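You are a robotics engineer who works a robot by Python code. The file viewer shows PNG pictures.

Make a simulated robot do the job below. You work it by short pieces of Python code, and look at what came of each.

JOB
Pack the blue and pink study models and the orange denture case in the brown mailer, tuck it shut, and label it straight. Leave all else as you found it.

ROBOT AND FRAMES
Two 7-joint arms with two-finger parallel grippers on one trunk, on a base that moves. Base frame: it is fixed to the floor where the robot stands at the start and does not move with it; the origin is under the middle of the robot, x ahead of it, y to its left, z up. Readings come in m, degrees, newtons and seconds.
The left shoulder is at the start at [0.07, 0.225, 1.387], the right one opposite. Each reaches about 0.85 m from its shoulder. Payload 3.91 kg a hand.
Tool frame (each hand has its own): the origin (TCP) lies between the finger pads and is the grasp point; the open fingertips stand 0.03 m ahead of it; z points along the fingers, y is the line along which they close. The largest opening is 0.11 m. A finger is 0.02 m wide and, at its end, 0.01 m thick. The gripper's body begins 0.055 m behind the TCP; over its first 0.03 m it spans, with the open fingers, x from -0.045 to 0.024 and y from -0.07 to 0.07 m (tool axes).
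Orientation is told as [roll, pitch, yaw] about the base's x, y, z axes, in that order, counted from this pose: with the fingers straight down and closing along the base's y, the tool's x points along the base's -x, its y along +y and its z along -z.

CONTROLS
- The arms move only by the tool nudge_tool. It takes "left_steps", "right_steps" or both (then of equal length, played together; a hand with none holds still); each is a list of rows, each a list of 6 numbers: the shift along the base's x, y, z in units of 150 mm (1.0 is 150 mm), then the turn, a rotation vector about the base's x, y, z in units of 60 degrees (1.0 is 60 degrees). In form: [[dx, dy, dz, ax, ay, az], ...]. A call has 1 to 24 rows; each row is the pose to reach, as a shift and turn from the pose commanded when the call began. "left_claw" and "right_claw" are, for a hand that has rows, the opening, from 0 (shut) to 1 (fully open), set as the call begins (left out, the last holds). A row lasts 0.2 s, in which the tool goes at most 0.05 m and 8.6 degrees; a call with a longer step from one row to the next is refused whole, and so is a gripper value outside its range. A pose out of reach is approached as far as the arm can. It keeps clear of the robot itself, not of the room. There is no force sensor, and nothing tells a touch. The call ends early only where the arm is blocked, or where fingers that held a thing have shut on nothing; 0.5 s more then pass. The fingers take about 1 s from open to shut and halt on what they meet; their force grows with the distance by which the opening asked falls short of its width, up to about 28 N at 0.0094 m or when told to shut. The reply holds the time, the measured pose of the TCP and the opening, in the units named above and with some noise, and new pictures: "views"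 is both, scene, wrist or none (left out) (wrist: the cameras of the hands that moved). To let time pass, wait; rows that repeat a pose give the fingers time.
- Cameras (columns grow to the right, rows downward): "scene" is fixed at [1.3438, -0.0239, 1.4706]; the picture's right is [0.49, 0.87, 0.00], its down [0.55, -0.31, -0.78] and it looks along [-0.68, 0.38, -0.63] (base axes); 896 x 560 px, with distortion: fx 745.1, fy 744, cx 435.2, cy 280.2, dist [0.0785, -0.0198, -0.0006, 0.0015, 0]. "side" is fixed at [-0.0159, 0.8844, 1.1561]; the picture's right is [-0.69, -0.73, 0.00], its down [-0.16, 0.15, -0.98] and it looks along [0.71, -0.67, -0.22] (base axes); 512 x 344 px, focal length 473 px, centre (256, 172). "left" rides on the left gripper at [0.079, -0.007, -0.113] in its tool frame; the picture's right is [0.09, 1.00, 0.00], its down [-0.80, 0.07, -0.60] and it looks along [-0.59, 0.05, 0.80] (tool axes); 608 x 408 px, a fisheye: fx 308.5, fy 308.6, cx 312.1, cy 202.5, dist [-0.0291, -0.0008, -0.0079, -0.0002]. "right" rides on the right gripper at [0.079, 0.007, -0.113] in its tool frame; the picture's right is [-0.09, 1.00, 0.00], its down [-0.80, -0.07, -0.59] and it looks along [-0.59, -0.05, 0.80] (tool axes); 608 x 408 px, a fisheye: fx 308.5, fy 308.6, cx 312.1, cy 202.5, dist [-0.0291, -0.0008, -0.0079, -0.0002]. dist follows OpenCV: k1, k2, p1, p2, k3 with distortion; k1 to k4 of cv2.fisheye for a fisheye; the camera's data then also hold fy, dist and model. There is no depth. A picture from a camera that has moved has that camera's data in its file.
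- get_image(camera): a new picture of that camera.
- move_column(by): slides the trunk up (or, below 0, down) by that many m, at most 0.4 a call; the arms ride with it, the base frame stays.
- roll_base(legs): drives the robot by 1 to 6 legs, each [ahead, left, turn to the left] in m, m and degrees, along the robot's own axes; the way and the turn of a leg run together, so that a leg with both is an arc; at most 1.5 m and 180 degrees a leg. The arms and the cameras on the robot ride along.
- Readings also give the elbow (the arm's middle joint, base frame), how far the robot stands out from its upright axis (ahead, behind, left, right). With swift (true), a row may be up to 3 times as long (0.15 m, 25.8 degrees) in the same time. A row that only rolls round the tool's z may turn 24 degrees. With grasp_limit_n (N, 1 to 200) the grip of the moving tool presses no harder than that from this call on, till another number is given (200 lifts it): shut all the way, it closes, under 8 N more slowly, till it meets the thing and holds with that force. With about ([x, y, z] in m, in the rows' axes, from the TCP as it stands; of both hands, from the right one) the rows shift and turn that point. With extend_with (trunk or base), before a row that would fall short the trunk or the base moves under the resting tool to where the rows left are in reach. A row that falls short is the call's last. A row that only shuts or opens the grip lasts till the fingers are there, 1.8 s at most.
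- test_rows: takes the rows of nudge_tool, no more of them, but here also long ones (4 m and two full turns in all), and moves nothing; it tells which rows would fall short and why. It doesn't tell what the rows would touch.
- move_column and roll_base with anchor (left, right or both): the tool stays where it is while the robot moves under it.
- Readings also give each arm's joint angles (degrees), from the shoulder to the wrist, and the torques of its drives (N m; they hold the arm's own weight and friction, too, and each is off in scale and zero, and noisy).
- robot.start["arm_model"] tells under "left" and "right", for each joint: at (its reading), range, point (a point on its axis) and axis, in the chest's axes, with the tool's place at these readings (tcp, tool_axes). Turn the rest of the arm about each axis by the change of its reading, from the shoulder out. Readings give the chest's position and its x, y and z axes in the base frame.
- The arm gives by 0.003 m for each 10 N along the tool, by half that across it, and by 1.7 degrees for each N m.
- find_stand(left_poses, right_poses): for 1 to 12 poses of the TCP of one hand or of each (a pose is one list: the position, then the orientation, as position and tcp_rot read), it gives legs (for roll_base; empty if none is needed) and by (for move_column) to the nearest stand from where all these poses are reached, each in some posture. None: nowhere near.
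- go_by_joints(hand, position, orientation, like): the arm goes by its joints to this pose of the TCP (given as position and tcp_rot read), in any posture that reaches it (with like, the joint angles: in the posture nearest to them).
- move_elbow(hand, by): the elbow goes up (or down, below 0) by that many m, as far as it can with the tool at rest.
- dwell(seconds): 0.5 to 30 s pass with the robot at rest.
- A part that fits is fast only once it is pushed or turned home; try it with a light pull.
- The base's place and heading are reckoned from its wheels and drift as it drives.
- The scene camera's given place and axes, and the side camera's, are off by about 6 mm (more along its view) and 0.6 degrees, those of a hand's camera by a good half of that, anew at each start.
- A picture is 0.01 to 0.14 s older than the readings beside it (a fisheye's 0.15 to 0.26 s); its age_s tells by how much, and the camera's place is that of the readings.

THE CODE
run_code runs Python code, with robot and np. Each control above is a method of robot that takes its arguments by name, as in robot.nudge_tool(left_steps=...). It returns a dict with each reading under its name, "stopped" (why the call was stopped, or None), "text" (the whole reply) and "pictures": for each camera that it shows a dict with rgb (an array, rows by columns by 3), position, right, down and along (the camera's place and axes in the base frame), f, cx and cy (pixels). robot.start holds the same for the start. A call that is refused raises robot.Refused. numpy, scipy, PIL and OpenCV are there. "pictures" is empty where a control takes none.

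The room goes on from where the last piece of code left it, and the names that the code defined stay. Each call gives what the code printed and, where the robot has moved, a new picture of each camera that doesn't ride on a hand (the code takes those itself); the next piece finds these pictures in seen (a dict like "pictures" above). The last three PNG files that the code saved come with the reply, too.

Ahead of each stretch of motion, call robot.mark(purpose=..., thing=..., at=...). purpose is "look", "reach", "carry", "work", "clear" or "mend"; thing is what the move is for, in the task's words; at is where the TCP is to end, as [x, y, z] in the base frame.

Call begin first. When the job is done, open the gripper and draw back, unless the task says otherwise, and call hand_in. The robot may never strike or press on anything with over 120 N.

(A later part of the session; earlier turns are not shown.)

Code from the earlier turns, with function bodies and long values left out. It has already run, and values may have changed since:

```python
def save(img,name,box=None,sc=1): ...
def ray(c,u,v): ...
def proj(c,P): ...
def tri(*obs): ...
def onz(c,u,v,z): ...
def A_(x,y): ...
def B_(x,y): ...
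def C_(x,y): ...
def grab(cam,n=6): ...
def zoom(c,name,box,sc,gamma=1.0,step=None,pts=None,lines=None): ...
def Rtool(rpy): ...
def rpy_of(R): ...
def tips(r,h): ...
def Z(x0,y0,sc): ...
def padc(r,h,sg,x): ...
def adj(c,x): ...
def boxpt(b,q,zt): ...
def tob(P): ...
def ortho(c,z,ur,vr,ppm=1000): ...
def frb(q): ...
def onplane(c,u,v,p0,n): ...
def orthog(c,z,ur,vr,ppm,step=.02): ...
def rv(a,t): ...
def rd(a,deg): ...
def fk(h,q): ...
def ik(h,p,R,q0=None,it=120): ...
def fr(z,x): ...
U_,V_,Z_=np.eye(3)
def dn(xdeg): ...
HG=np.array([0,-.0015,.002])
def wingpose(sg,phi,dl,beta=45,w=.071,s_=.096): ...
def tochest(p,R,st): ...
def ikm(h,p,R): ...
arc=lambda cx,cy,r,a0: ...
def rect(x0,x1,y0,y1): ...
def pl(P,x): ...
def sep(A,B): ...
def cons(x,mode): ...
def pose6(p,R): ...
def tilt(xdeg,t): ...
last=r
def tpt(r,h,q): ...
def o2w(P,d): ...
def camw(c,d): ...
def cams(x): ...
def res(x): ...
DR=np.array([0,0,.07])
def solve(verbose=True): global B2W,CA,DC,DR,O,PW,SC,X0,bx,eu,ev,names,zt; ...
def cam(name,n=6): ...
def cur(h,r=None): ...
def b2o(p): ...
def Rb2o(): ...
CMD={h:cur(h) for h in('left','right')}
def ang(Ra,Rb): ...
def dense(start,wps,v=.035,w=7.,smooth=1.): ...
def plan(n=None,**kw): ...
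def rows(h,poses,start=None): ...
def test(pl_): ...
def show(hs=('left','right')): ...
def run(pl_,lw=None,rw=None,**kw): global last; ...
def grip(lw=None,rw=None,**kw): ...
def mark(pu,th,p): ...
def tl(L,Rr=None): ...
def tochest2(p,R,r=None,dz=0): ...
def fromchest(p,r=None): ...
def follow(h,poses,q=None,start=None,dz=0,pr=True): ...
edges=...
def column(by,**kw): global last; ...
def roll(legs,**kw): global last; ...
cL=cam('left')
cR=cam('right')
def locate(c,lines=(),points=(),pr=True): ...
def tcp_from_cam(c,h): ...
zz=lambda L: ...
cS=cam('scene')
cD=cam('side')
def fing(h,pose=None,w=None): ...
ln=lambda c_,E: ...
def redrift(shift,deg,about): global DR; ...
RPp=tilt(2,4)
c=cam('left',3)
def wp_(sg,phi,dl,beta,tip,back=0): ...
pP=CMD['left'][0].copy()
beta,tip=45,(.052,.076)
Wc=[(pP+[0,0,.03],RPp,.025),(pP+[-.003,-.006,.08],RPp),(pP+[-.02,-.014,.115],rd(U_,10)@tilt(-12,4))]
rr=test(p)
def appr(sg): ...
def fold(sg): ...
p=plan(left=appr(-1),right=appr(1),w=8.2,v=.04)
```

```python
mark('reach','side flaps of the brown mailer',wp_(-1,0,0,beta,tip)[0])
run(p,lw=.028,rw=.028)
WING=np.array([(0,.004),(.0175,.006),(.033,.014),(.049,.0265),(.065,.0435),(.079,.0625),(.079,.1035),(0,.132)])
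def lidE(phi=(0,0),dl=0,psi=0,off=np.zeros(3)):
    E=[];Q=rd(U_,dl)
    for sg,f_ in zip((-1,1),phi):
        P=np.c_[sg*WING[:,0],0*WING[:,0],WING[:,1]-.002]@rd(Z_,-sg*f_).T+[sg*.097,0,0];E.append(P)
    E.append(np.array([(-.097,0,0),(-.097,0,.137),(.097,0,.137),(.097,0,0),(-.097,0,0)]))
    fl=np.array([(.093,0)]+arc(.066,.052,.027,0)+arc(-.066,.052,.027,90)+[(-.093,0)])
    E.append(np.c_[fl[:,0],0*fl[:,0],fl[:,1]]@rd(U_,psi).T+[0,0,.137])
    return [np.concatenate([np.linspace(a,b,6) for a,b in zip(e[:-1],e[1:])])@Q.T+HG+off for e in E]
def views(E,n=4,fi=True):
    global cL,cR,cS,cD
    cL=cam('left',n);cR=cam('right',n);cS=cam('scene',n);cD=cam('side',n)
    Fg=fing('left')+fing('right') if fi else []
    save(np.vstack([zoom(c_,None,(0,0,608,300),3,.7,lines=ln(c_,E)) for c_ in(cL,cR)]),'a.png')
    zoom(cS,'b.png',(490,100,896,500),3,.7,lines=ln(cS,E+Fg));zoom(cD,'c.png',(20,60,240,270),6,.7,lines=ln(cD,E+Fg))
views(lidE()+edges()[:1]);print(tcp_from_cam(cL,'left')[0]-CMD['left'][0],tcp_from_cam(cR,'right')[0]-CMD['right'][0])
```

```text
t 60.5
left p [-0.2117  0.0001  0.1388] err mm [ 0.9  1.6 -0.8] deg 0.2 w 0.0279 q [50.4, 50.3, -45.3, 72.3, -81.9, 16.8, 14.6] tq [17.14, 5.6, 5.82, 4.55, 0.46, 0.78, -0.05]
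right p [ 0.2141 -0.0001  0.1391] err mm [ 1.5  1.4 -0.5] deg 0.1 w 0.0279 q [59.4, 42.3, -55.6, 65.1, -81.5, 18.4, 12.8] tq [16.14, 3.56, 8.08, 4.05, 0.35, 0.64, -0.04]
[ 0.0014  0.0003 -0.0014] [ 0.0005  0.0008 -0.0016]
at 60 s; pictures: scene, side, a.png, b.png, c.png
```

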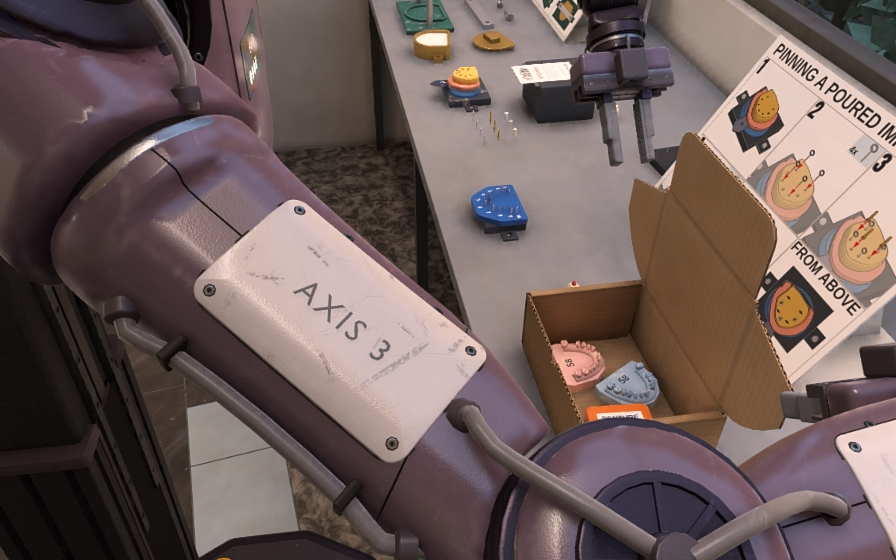

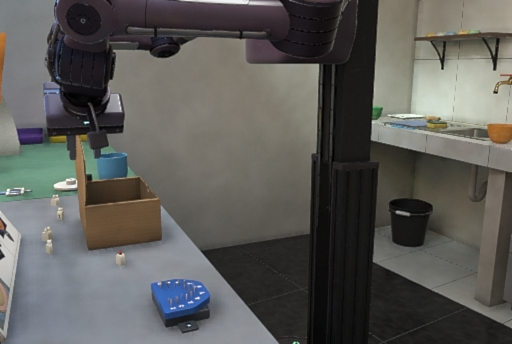

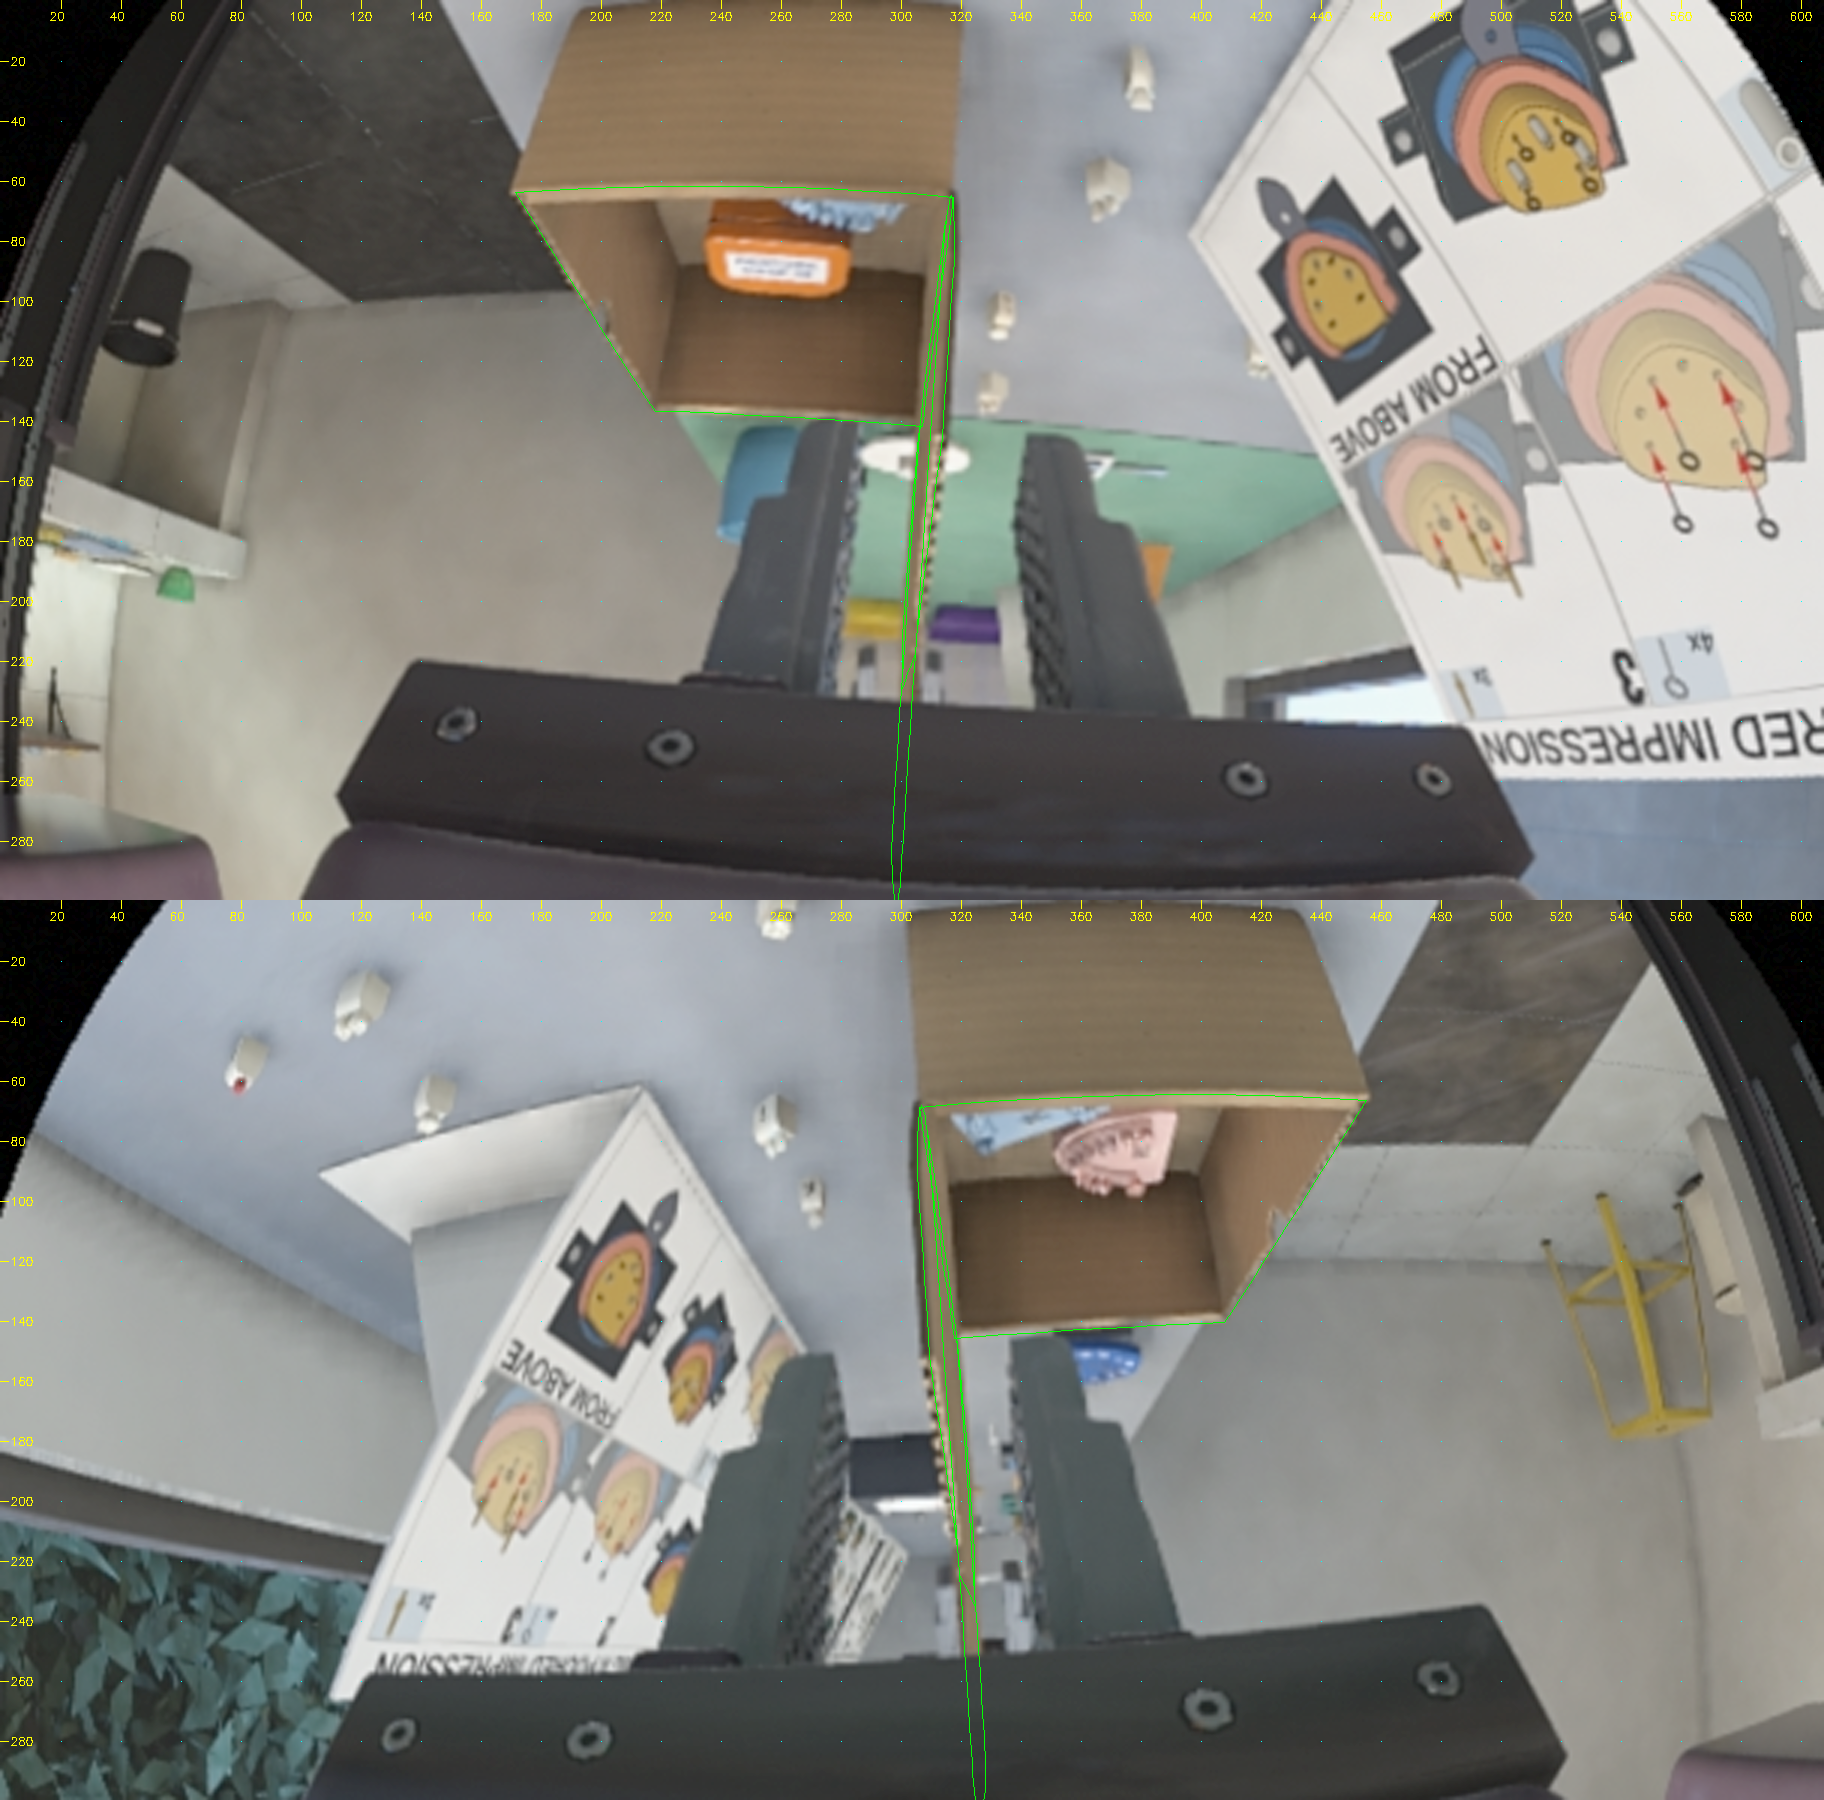

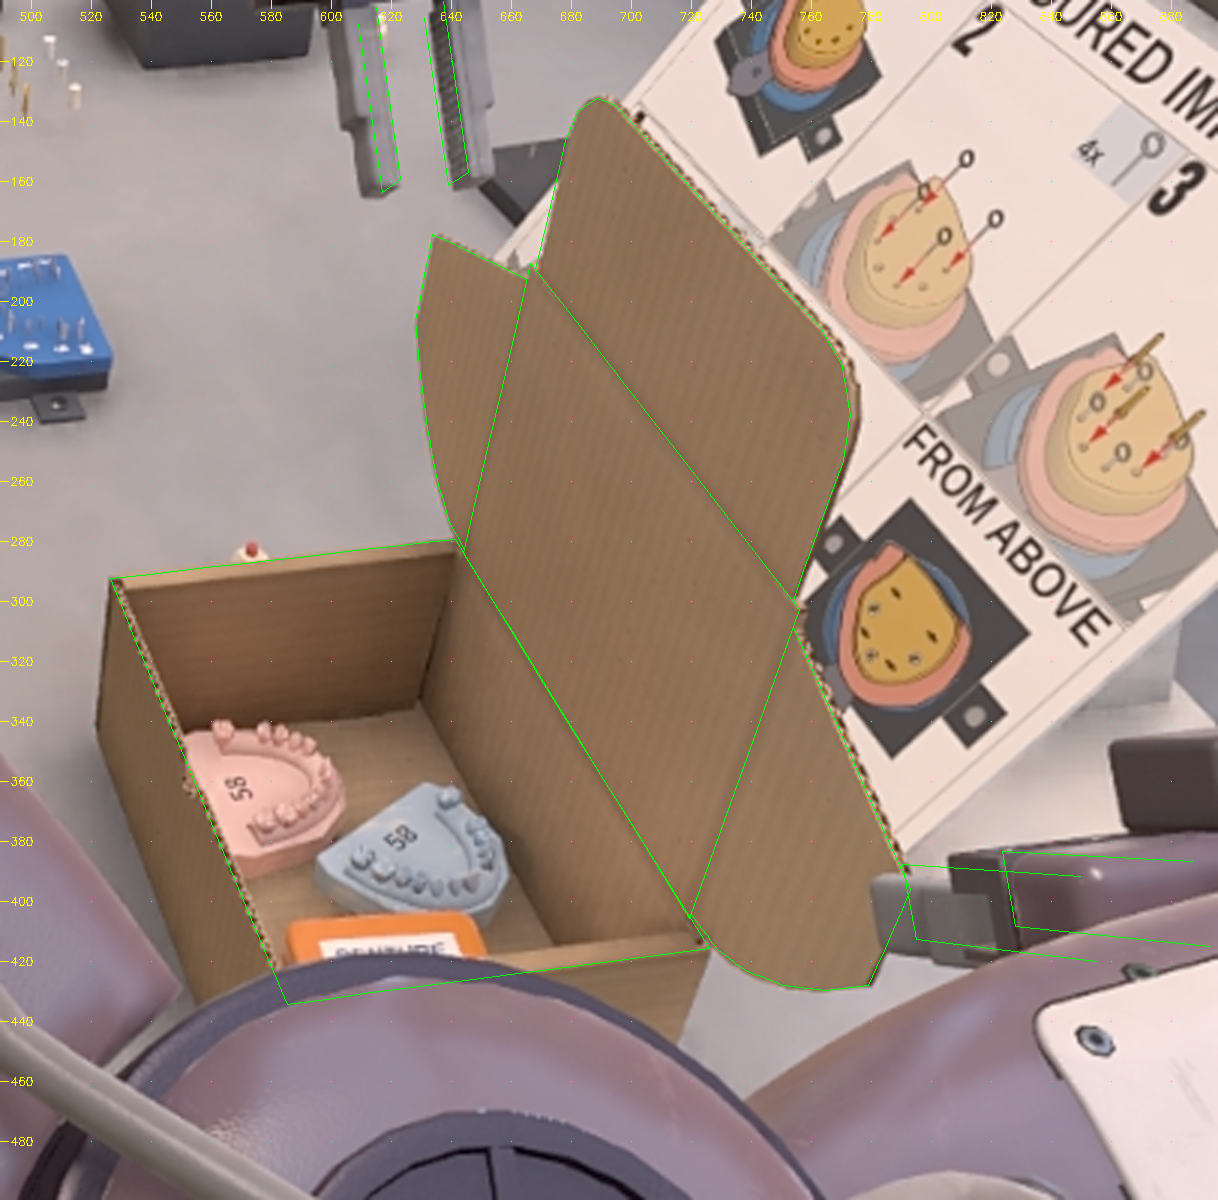

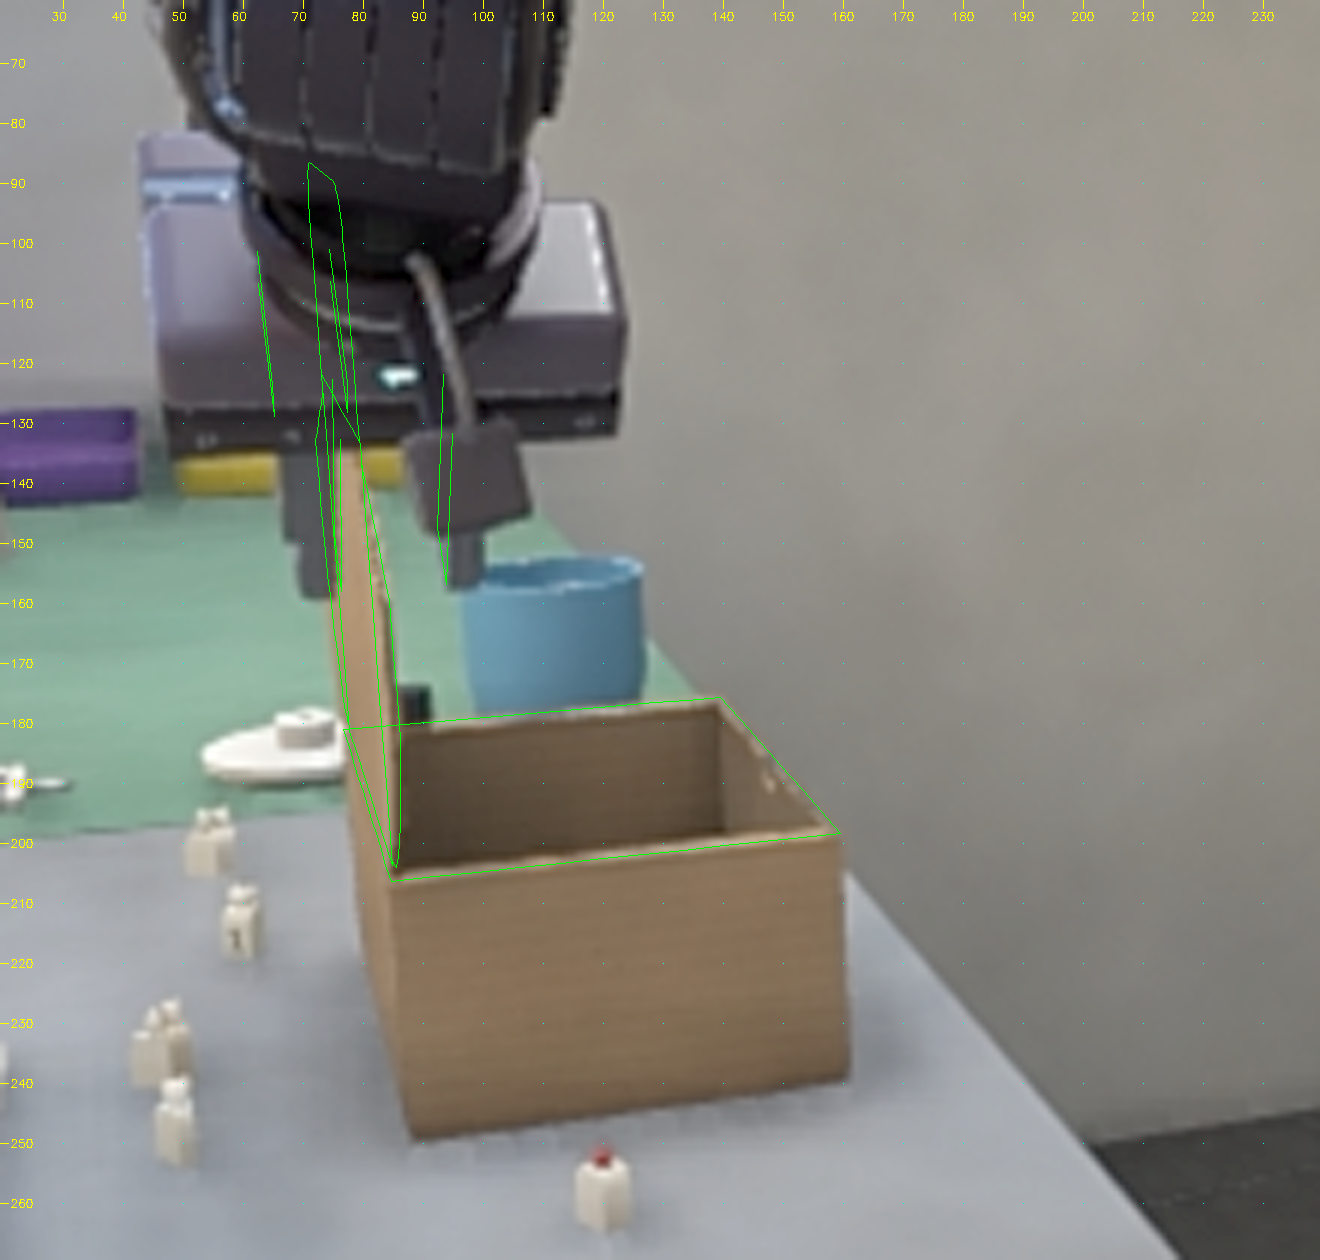

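```python
CMD['left']=(CMD['left'][0]+[.001,.0003,-.001],CMD['left'][1]);CMD['right']=(CMD['right'][0]+[.001,.0006,-.001],CMD['right'][1])
mark('reach','side flaps of the brown mailer',wp_(-1,0,0,beta,tip)[0])
run(plan(left=[wp_(-1,0,0,beta,tip)],right=[wp_(1,0,0,beta,tip)],v=.022))
grip(lw=.0015,rw=.0015,grasp_limit_n=8)
views(lidE()+edges()[:1])
PHI=94
pf=plan(left=[wp_(-1,f_,0,beta,tip) for f_ in np.linspace(0,PHI,40)[1:]],right=[wp_(1,f_,0,beta,tip) for f_ in np.linspace(0,PHI,40)[1:]],w=6.5,smooth=.7)
test(pf)
pd_={h:pf[h]+[wp_(sg,PHI,d,beta,tip) for d in np.linspace(6,42,7)] for h,sg in(('left',-1),('right',1))};test(pd_);
```

```text
t 62.5
left p [-0.1699 -0.0021  0.0986] err mm [ 0.3 -0.6  1.4] deg 0.4 w 0.0279 q [52.9, 49.2, -58.8, 74.3, -69.4, 19.6, 19.6] tq [17.48, 4.93, 6.06, 4.13, 0.41, 0.91, -0.06]
right p [ 0.1703 -0.0028  0.0973] err mm [ 0.1 -1.3  0.1] deg 0.1 w 0.0279 q [59.5, 40.0, -65.4, 67.1, -70.4, 20.3, 17.8] tq [16.45, 2.88, 8.14, 3.73, 0.38, 0.63, -0.08]
t 65.7
left p [-0.1699 -0.002   0.099 ] err mm [ 0.3 -0.5  1.8] deg 0.3 w 0.0027 q [53.0, 49.1, -58.8, 74.0, -69.7, 19.7, 19.7] tq [18.02, 4.14, 6.08, 4.87, 0.62, 1.25, -0.08]
right p [ 0.1703 -0.0021  0.0966] err mm [ 0.1 -0.6 -0.6] deg 0.1 w 0.0024 q [59.4, 40.0, -65.4, 66.9, -70.5, 20.6, 17.4] tq [17.11, 1.54, 8.52, 4.03, 0.65, 0.85, -0.07]
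{'left': 17, 'right': 17} every row is in reach
{'left': 24, 'right': 24} left hand would fall short: row 24 (row 24: joint 3, 7 at its end (1 is at the shoulder); short by 0.013 m and 6.0 degrees; another posture of the arm reaches the last pose; with extend_with the robot looks for a place from which the rows are in reach)
right hand would fall short: row 24 (row 24: joint 3, 7 at its end (1 is at the shoulder); short by 0.014 m and 6.0 degrees; another posture of the arm reaches the last pose; with extend_with the robot looks for a place from which the rows are in reach)
at 66 s; pictures: scene, side, a.png, b.png, c.png
```

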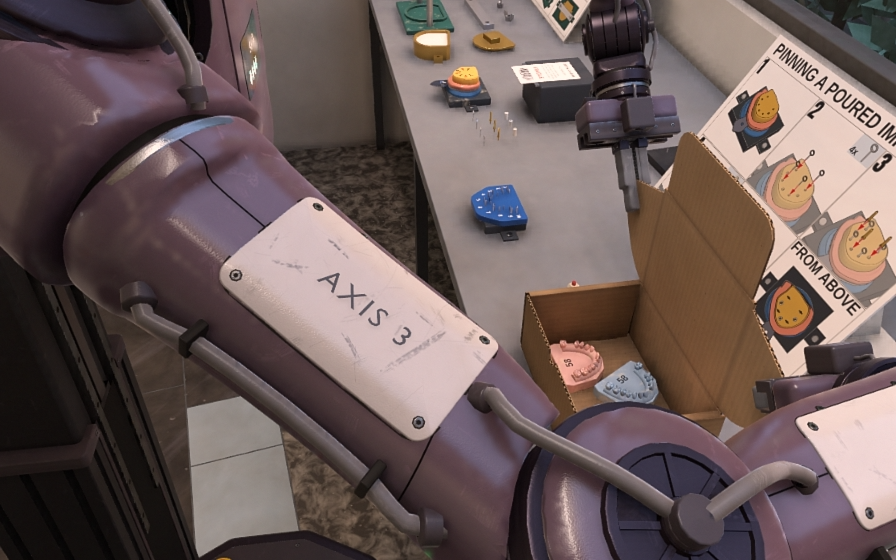

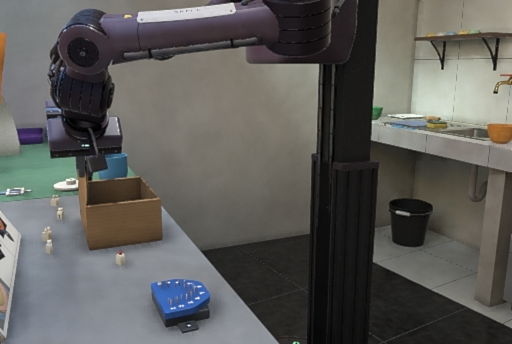

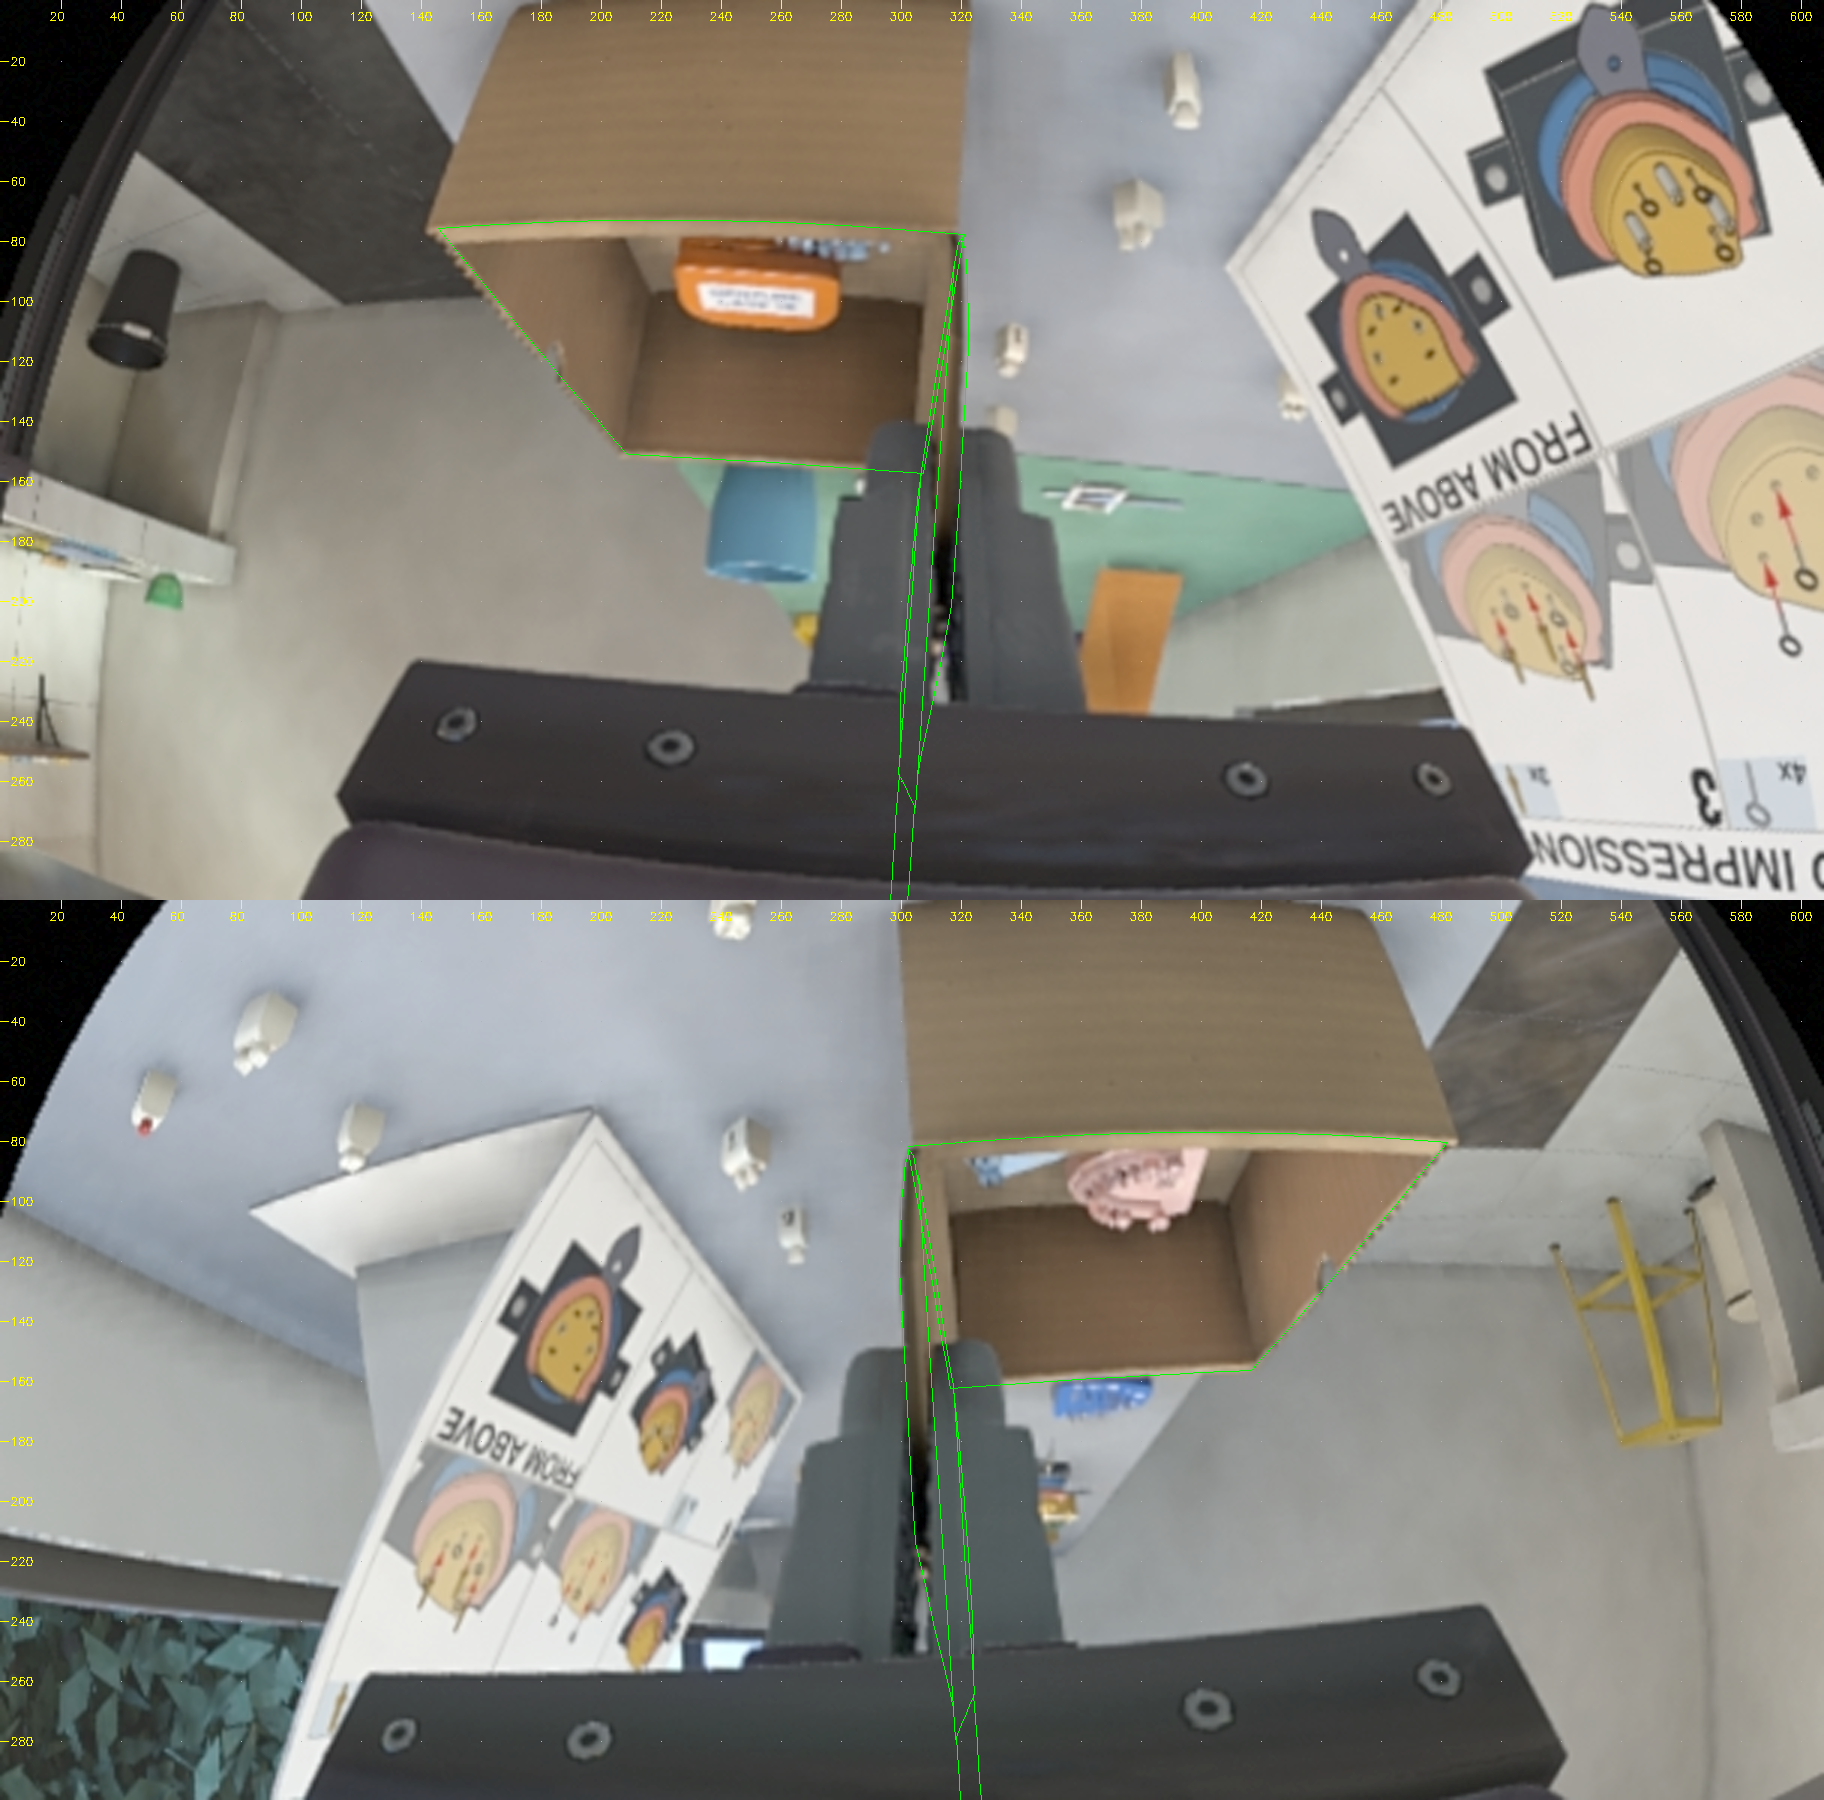

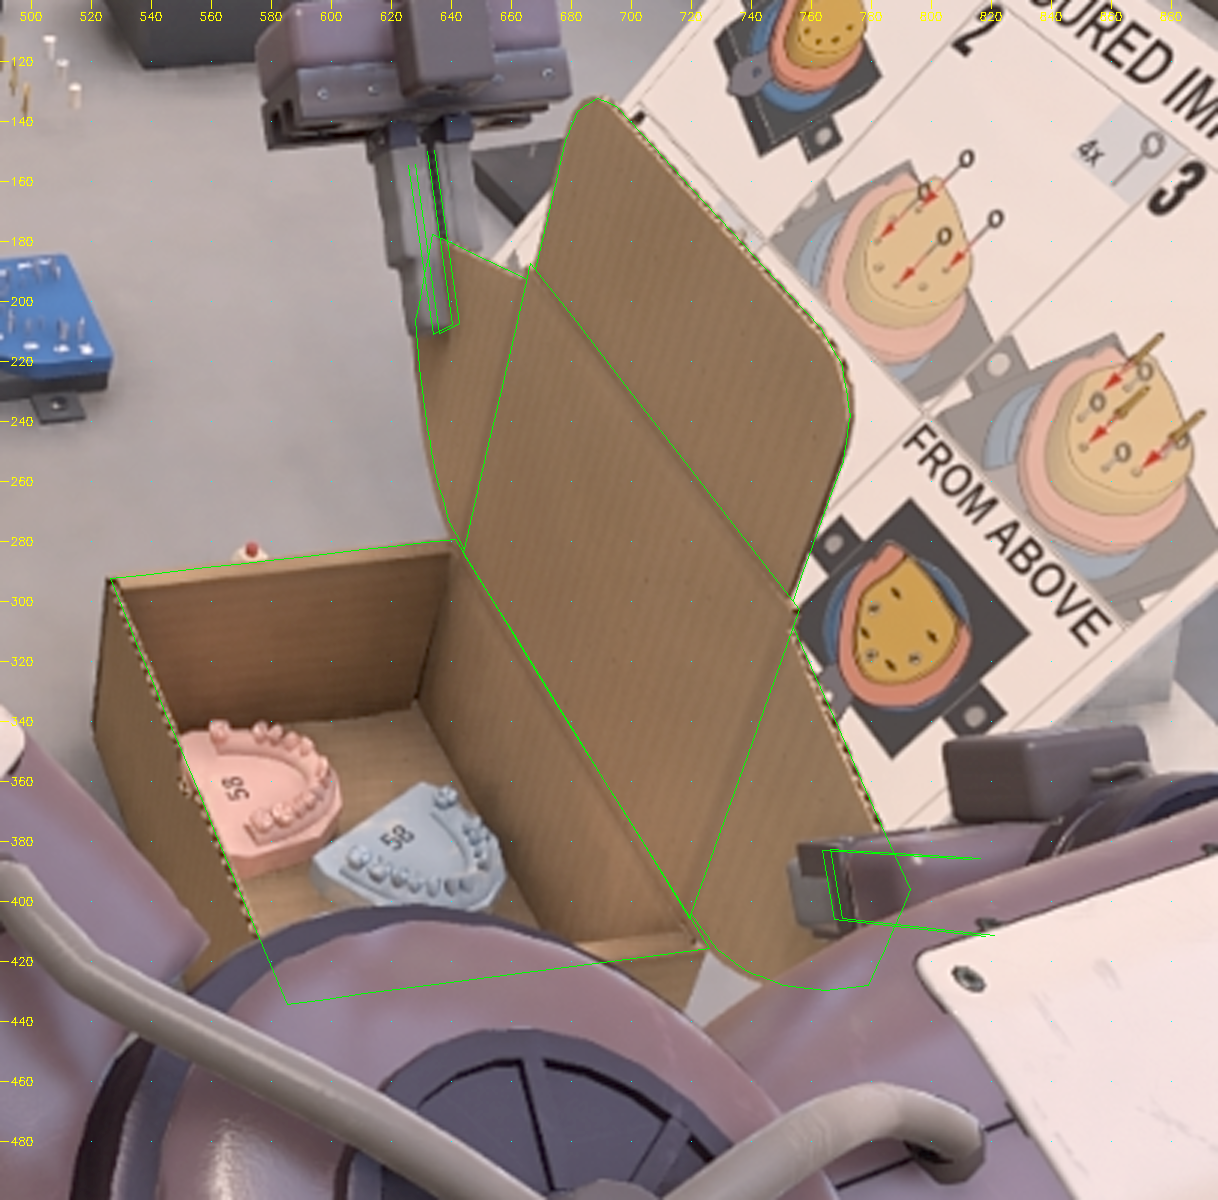

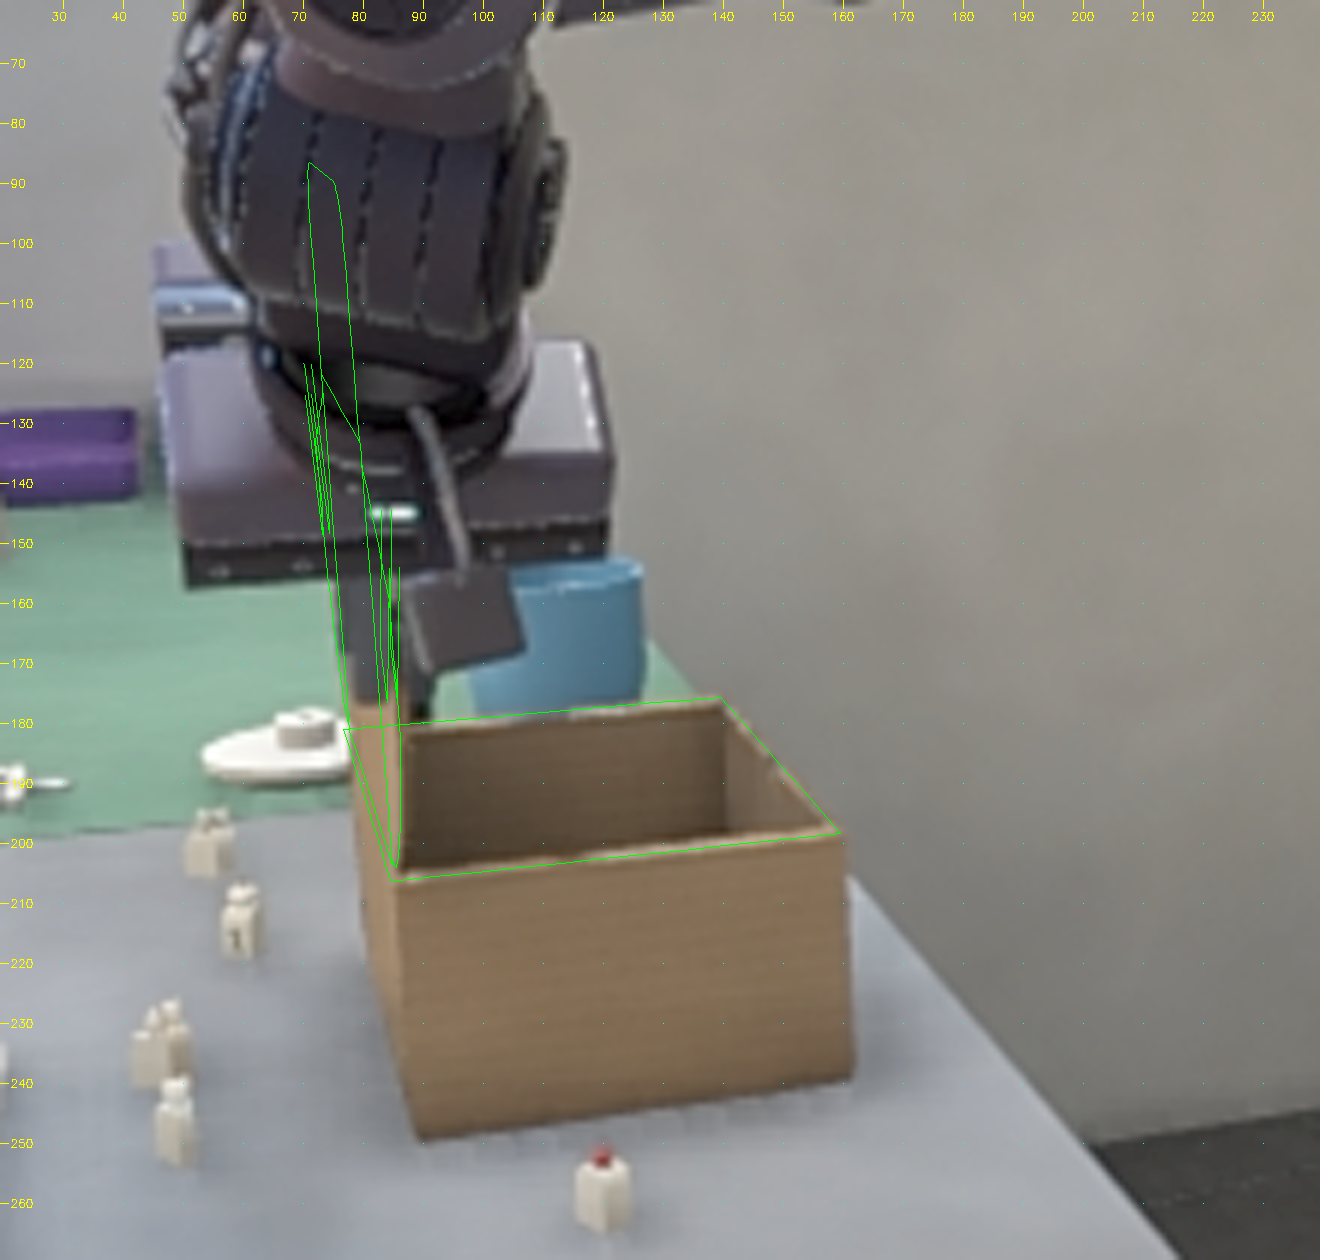

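```python
mark('work','side flaps of the brown mailer',pf['left'][-1][0])
run(pf)
views(lidE((PHI,PHI))+edges()[:1])
def lower(d0,d1,w=5): return plan(left=[wp_(-1,PHI,d,beta,tip) for d in np.linspace(d0,d1,20)[1:]],right=[wp_(1,PHI,d,beta,tip) for d in np.linspace(d0,d1,20)[1:]],w=w,smooth=.7)
test(lower(0,42));print(last['left_elbow'],last['right_elbow'])
```

```text
t 69.7
left p [-0.0928 -0.0756  0.0983] err mm [-0.9 -1.1  1.1] deg 0.2 w 0.0027 q [30.9, 46.4, -72.6, 121.2, 10.1, -77.5, 73.3] tq [10.1, 3.3, 4.37, 6.93, 0.82, -0.35, -0.02]
right p [ 0.0911 -0.0752  0.0976] err mm [-0.8 -0.6  0.4] deg 0.4 w 0.0026 q [33.8, 39.7, -73.3, 117.1, 2.7, -76.7, 75.1] tq [10.98, 0.57, 7.71, 6.47, 1.12, -0.17, -0.01]
{'left': 10, 'right': 10} every row is in reach
[0.469, 0.327, 1.1551] [1.2229, -0.0075, 1.1425]
at 70 s; pictures: scene, side, a.png, b.png, c.png
```

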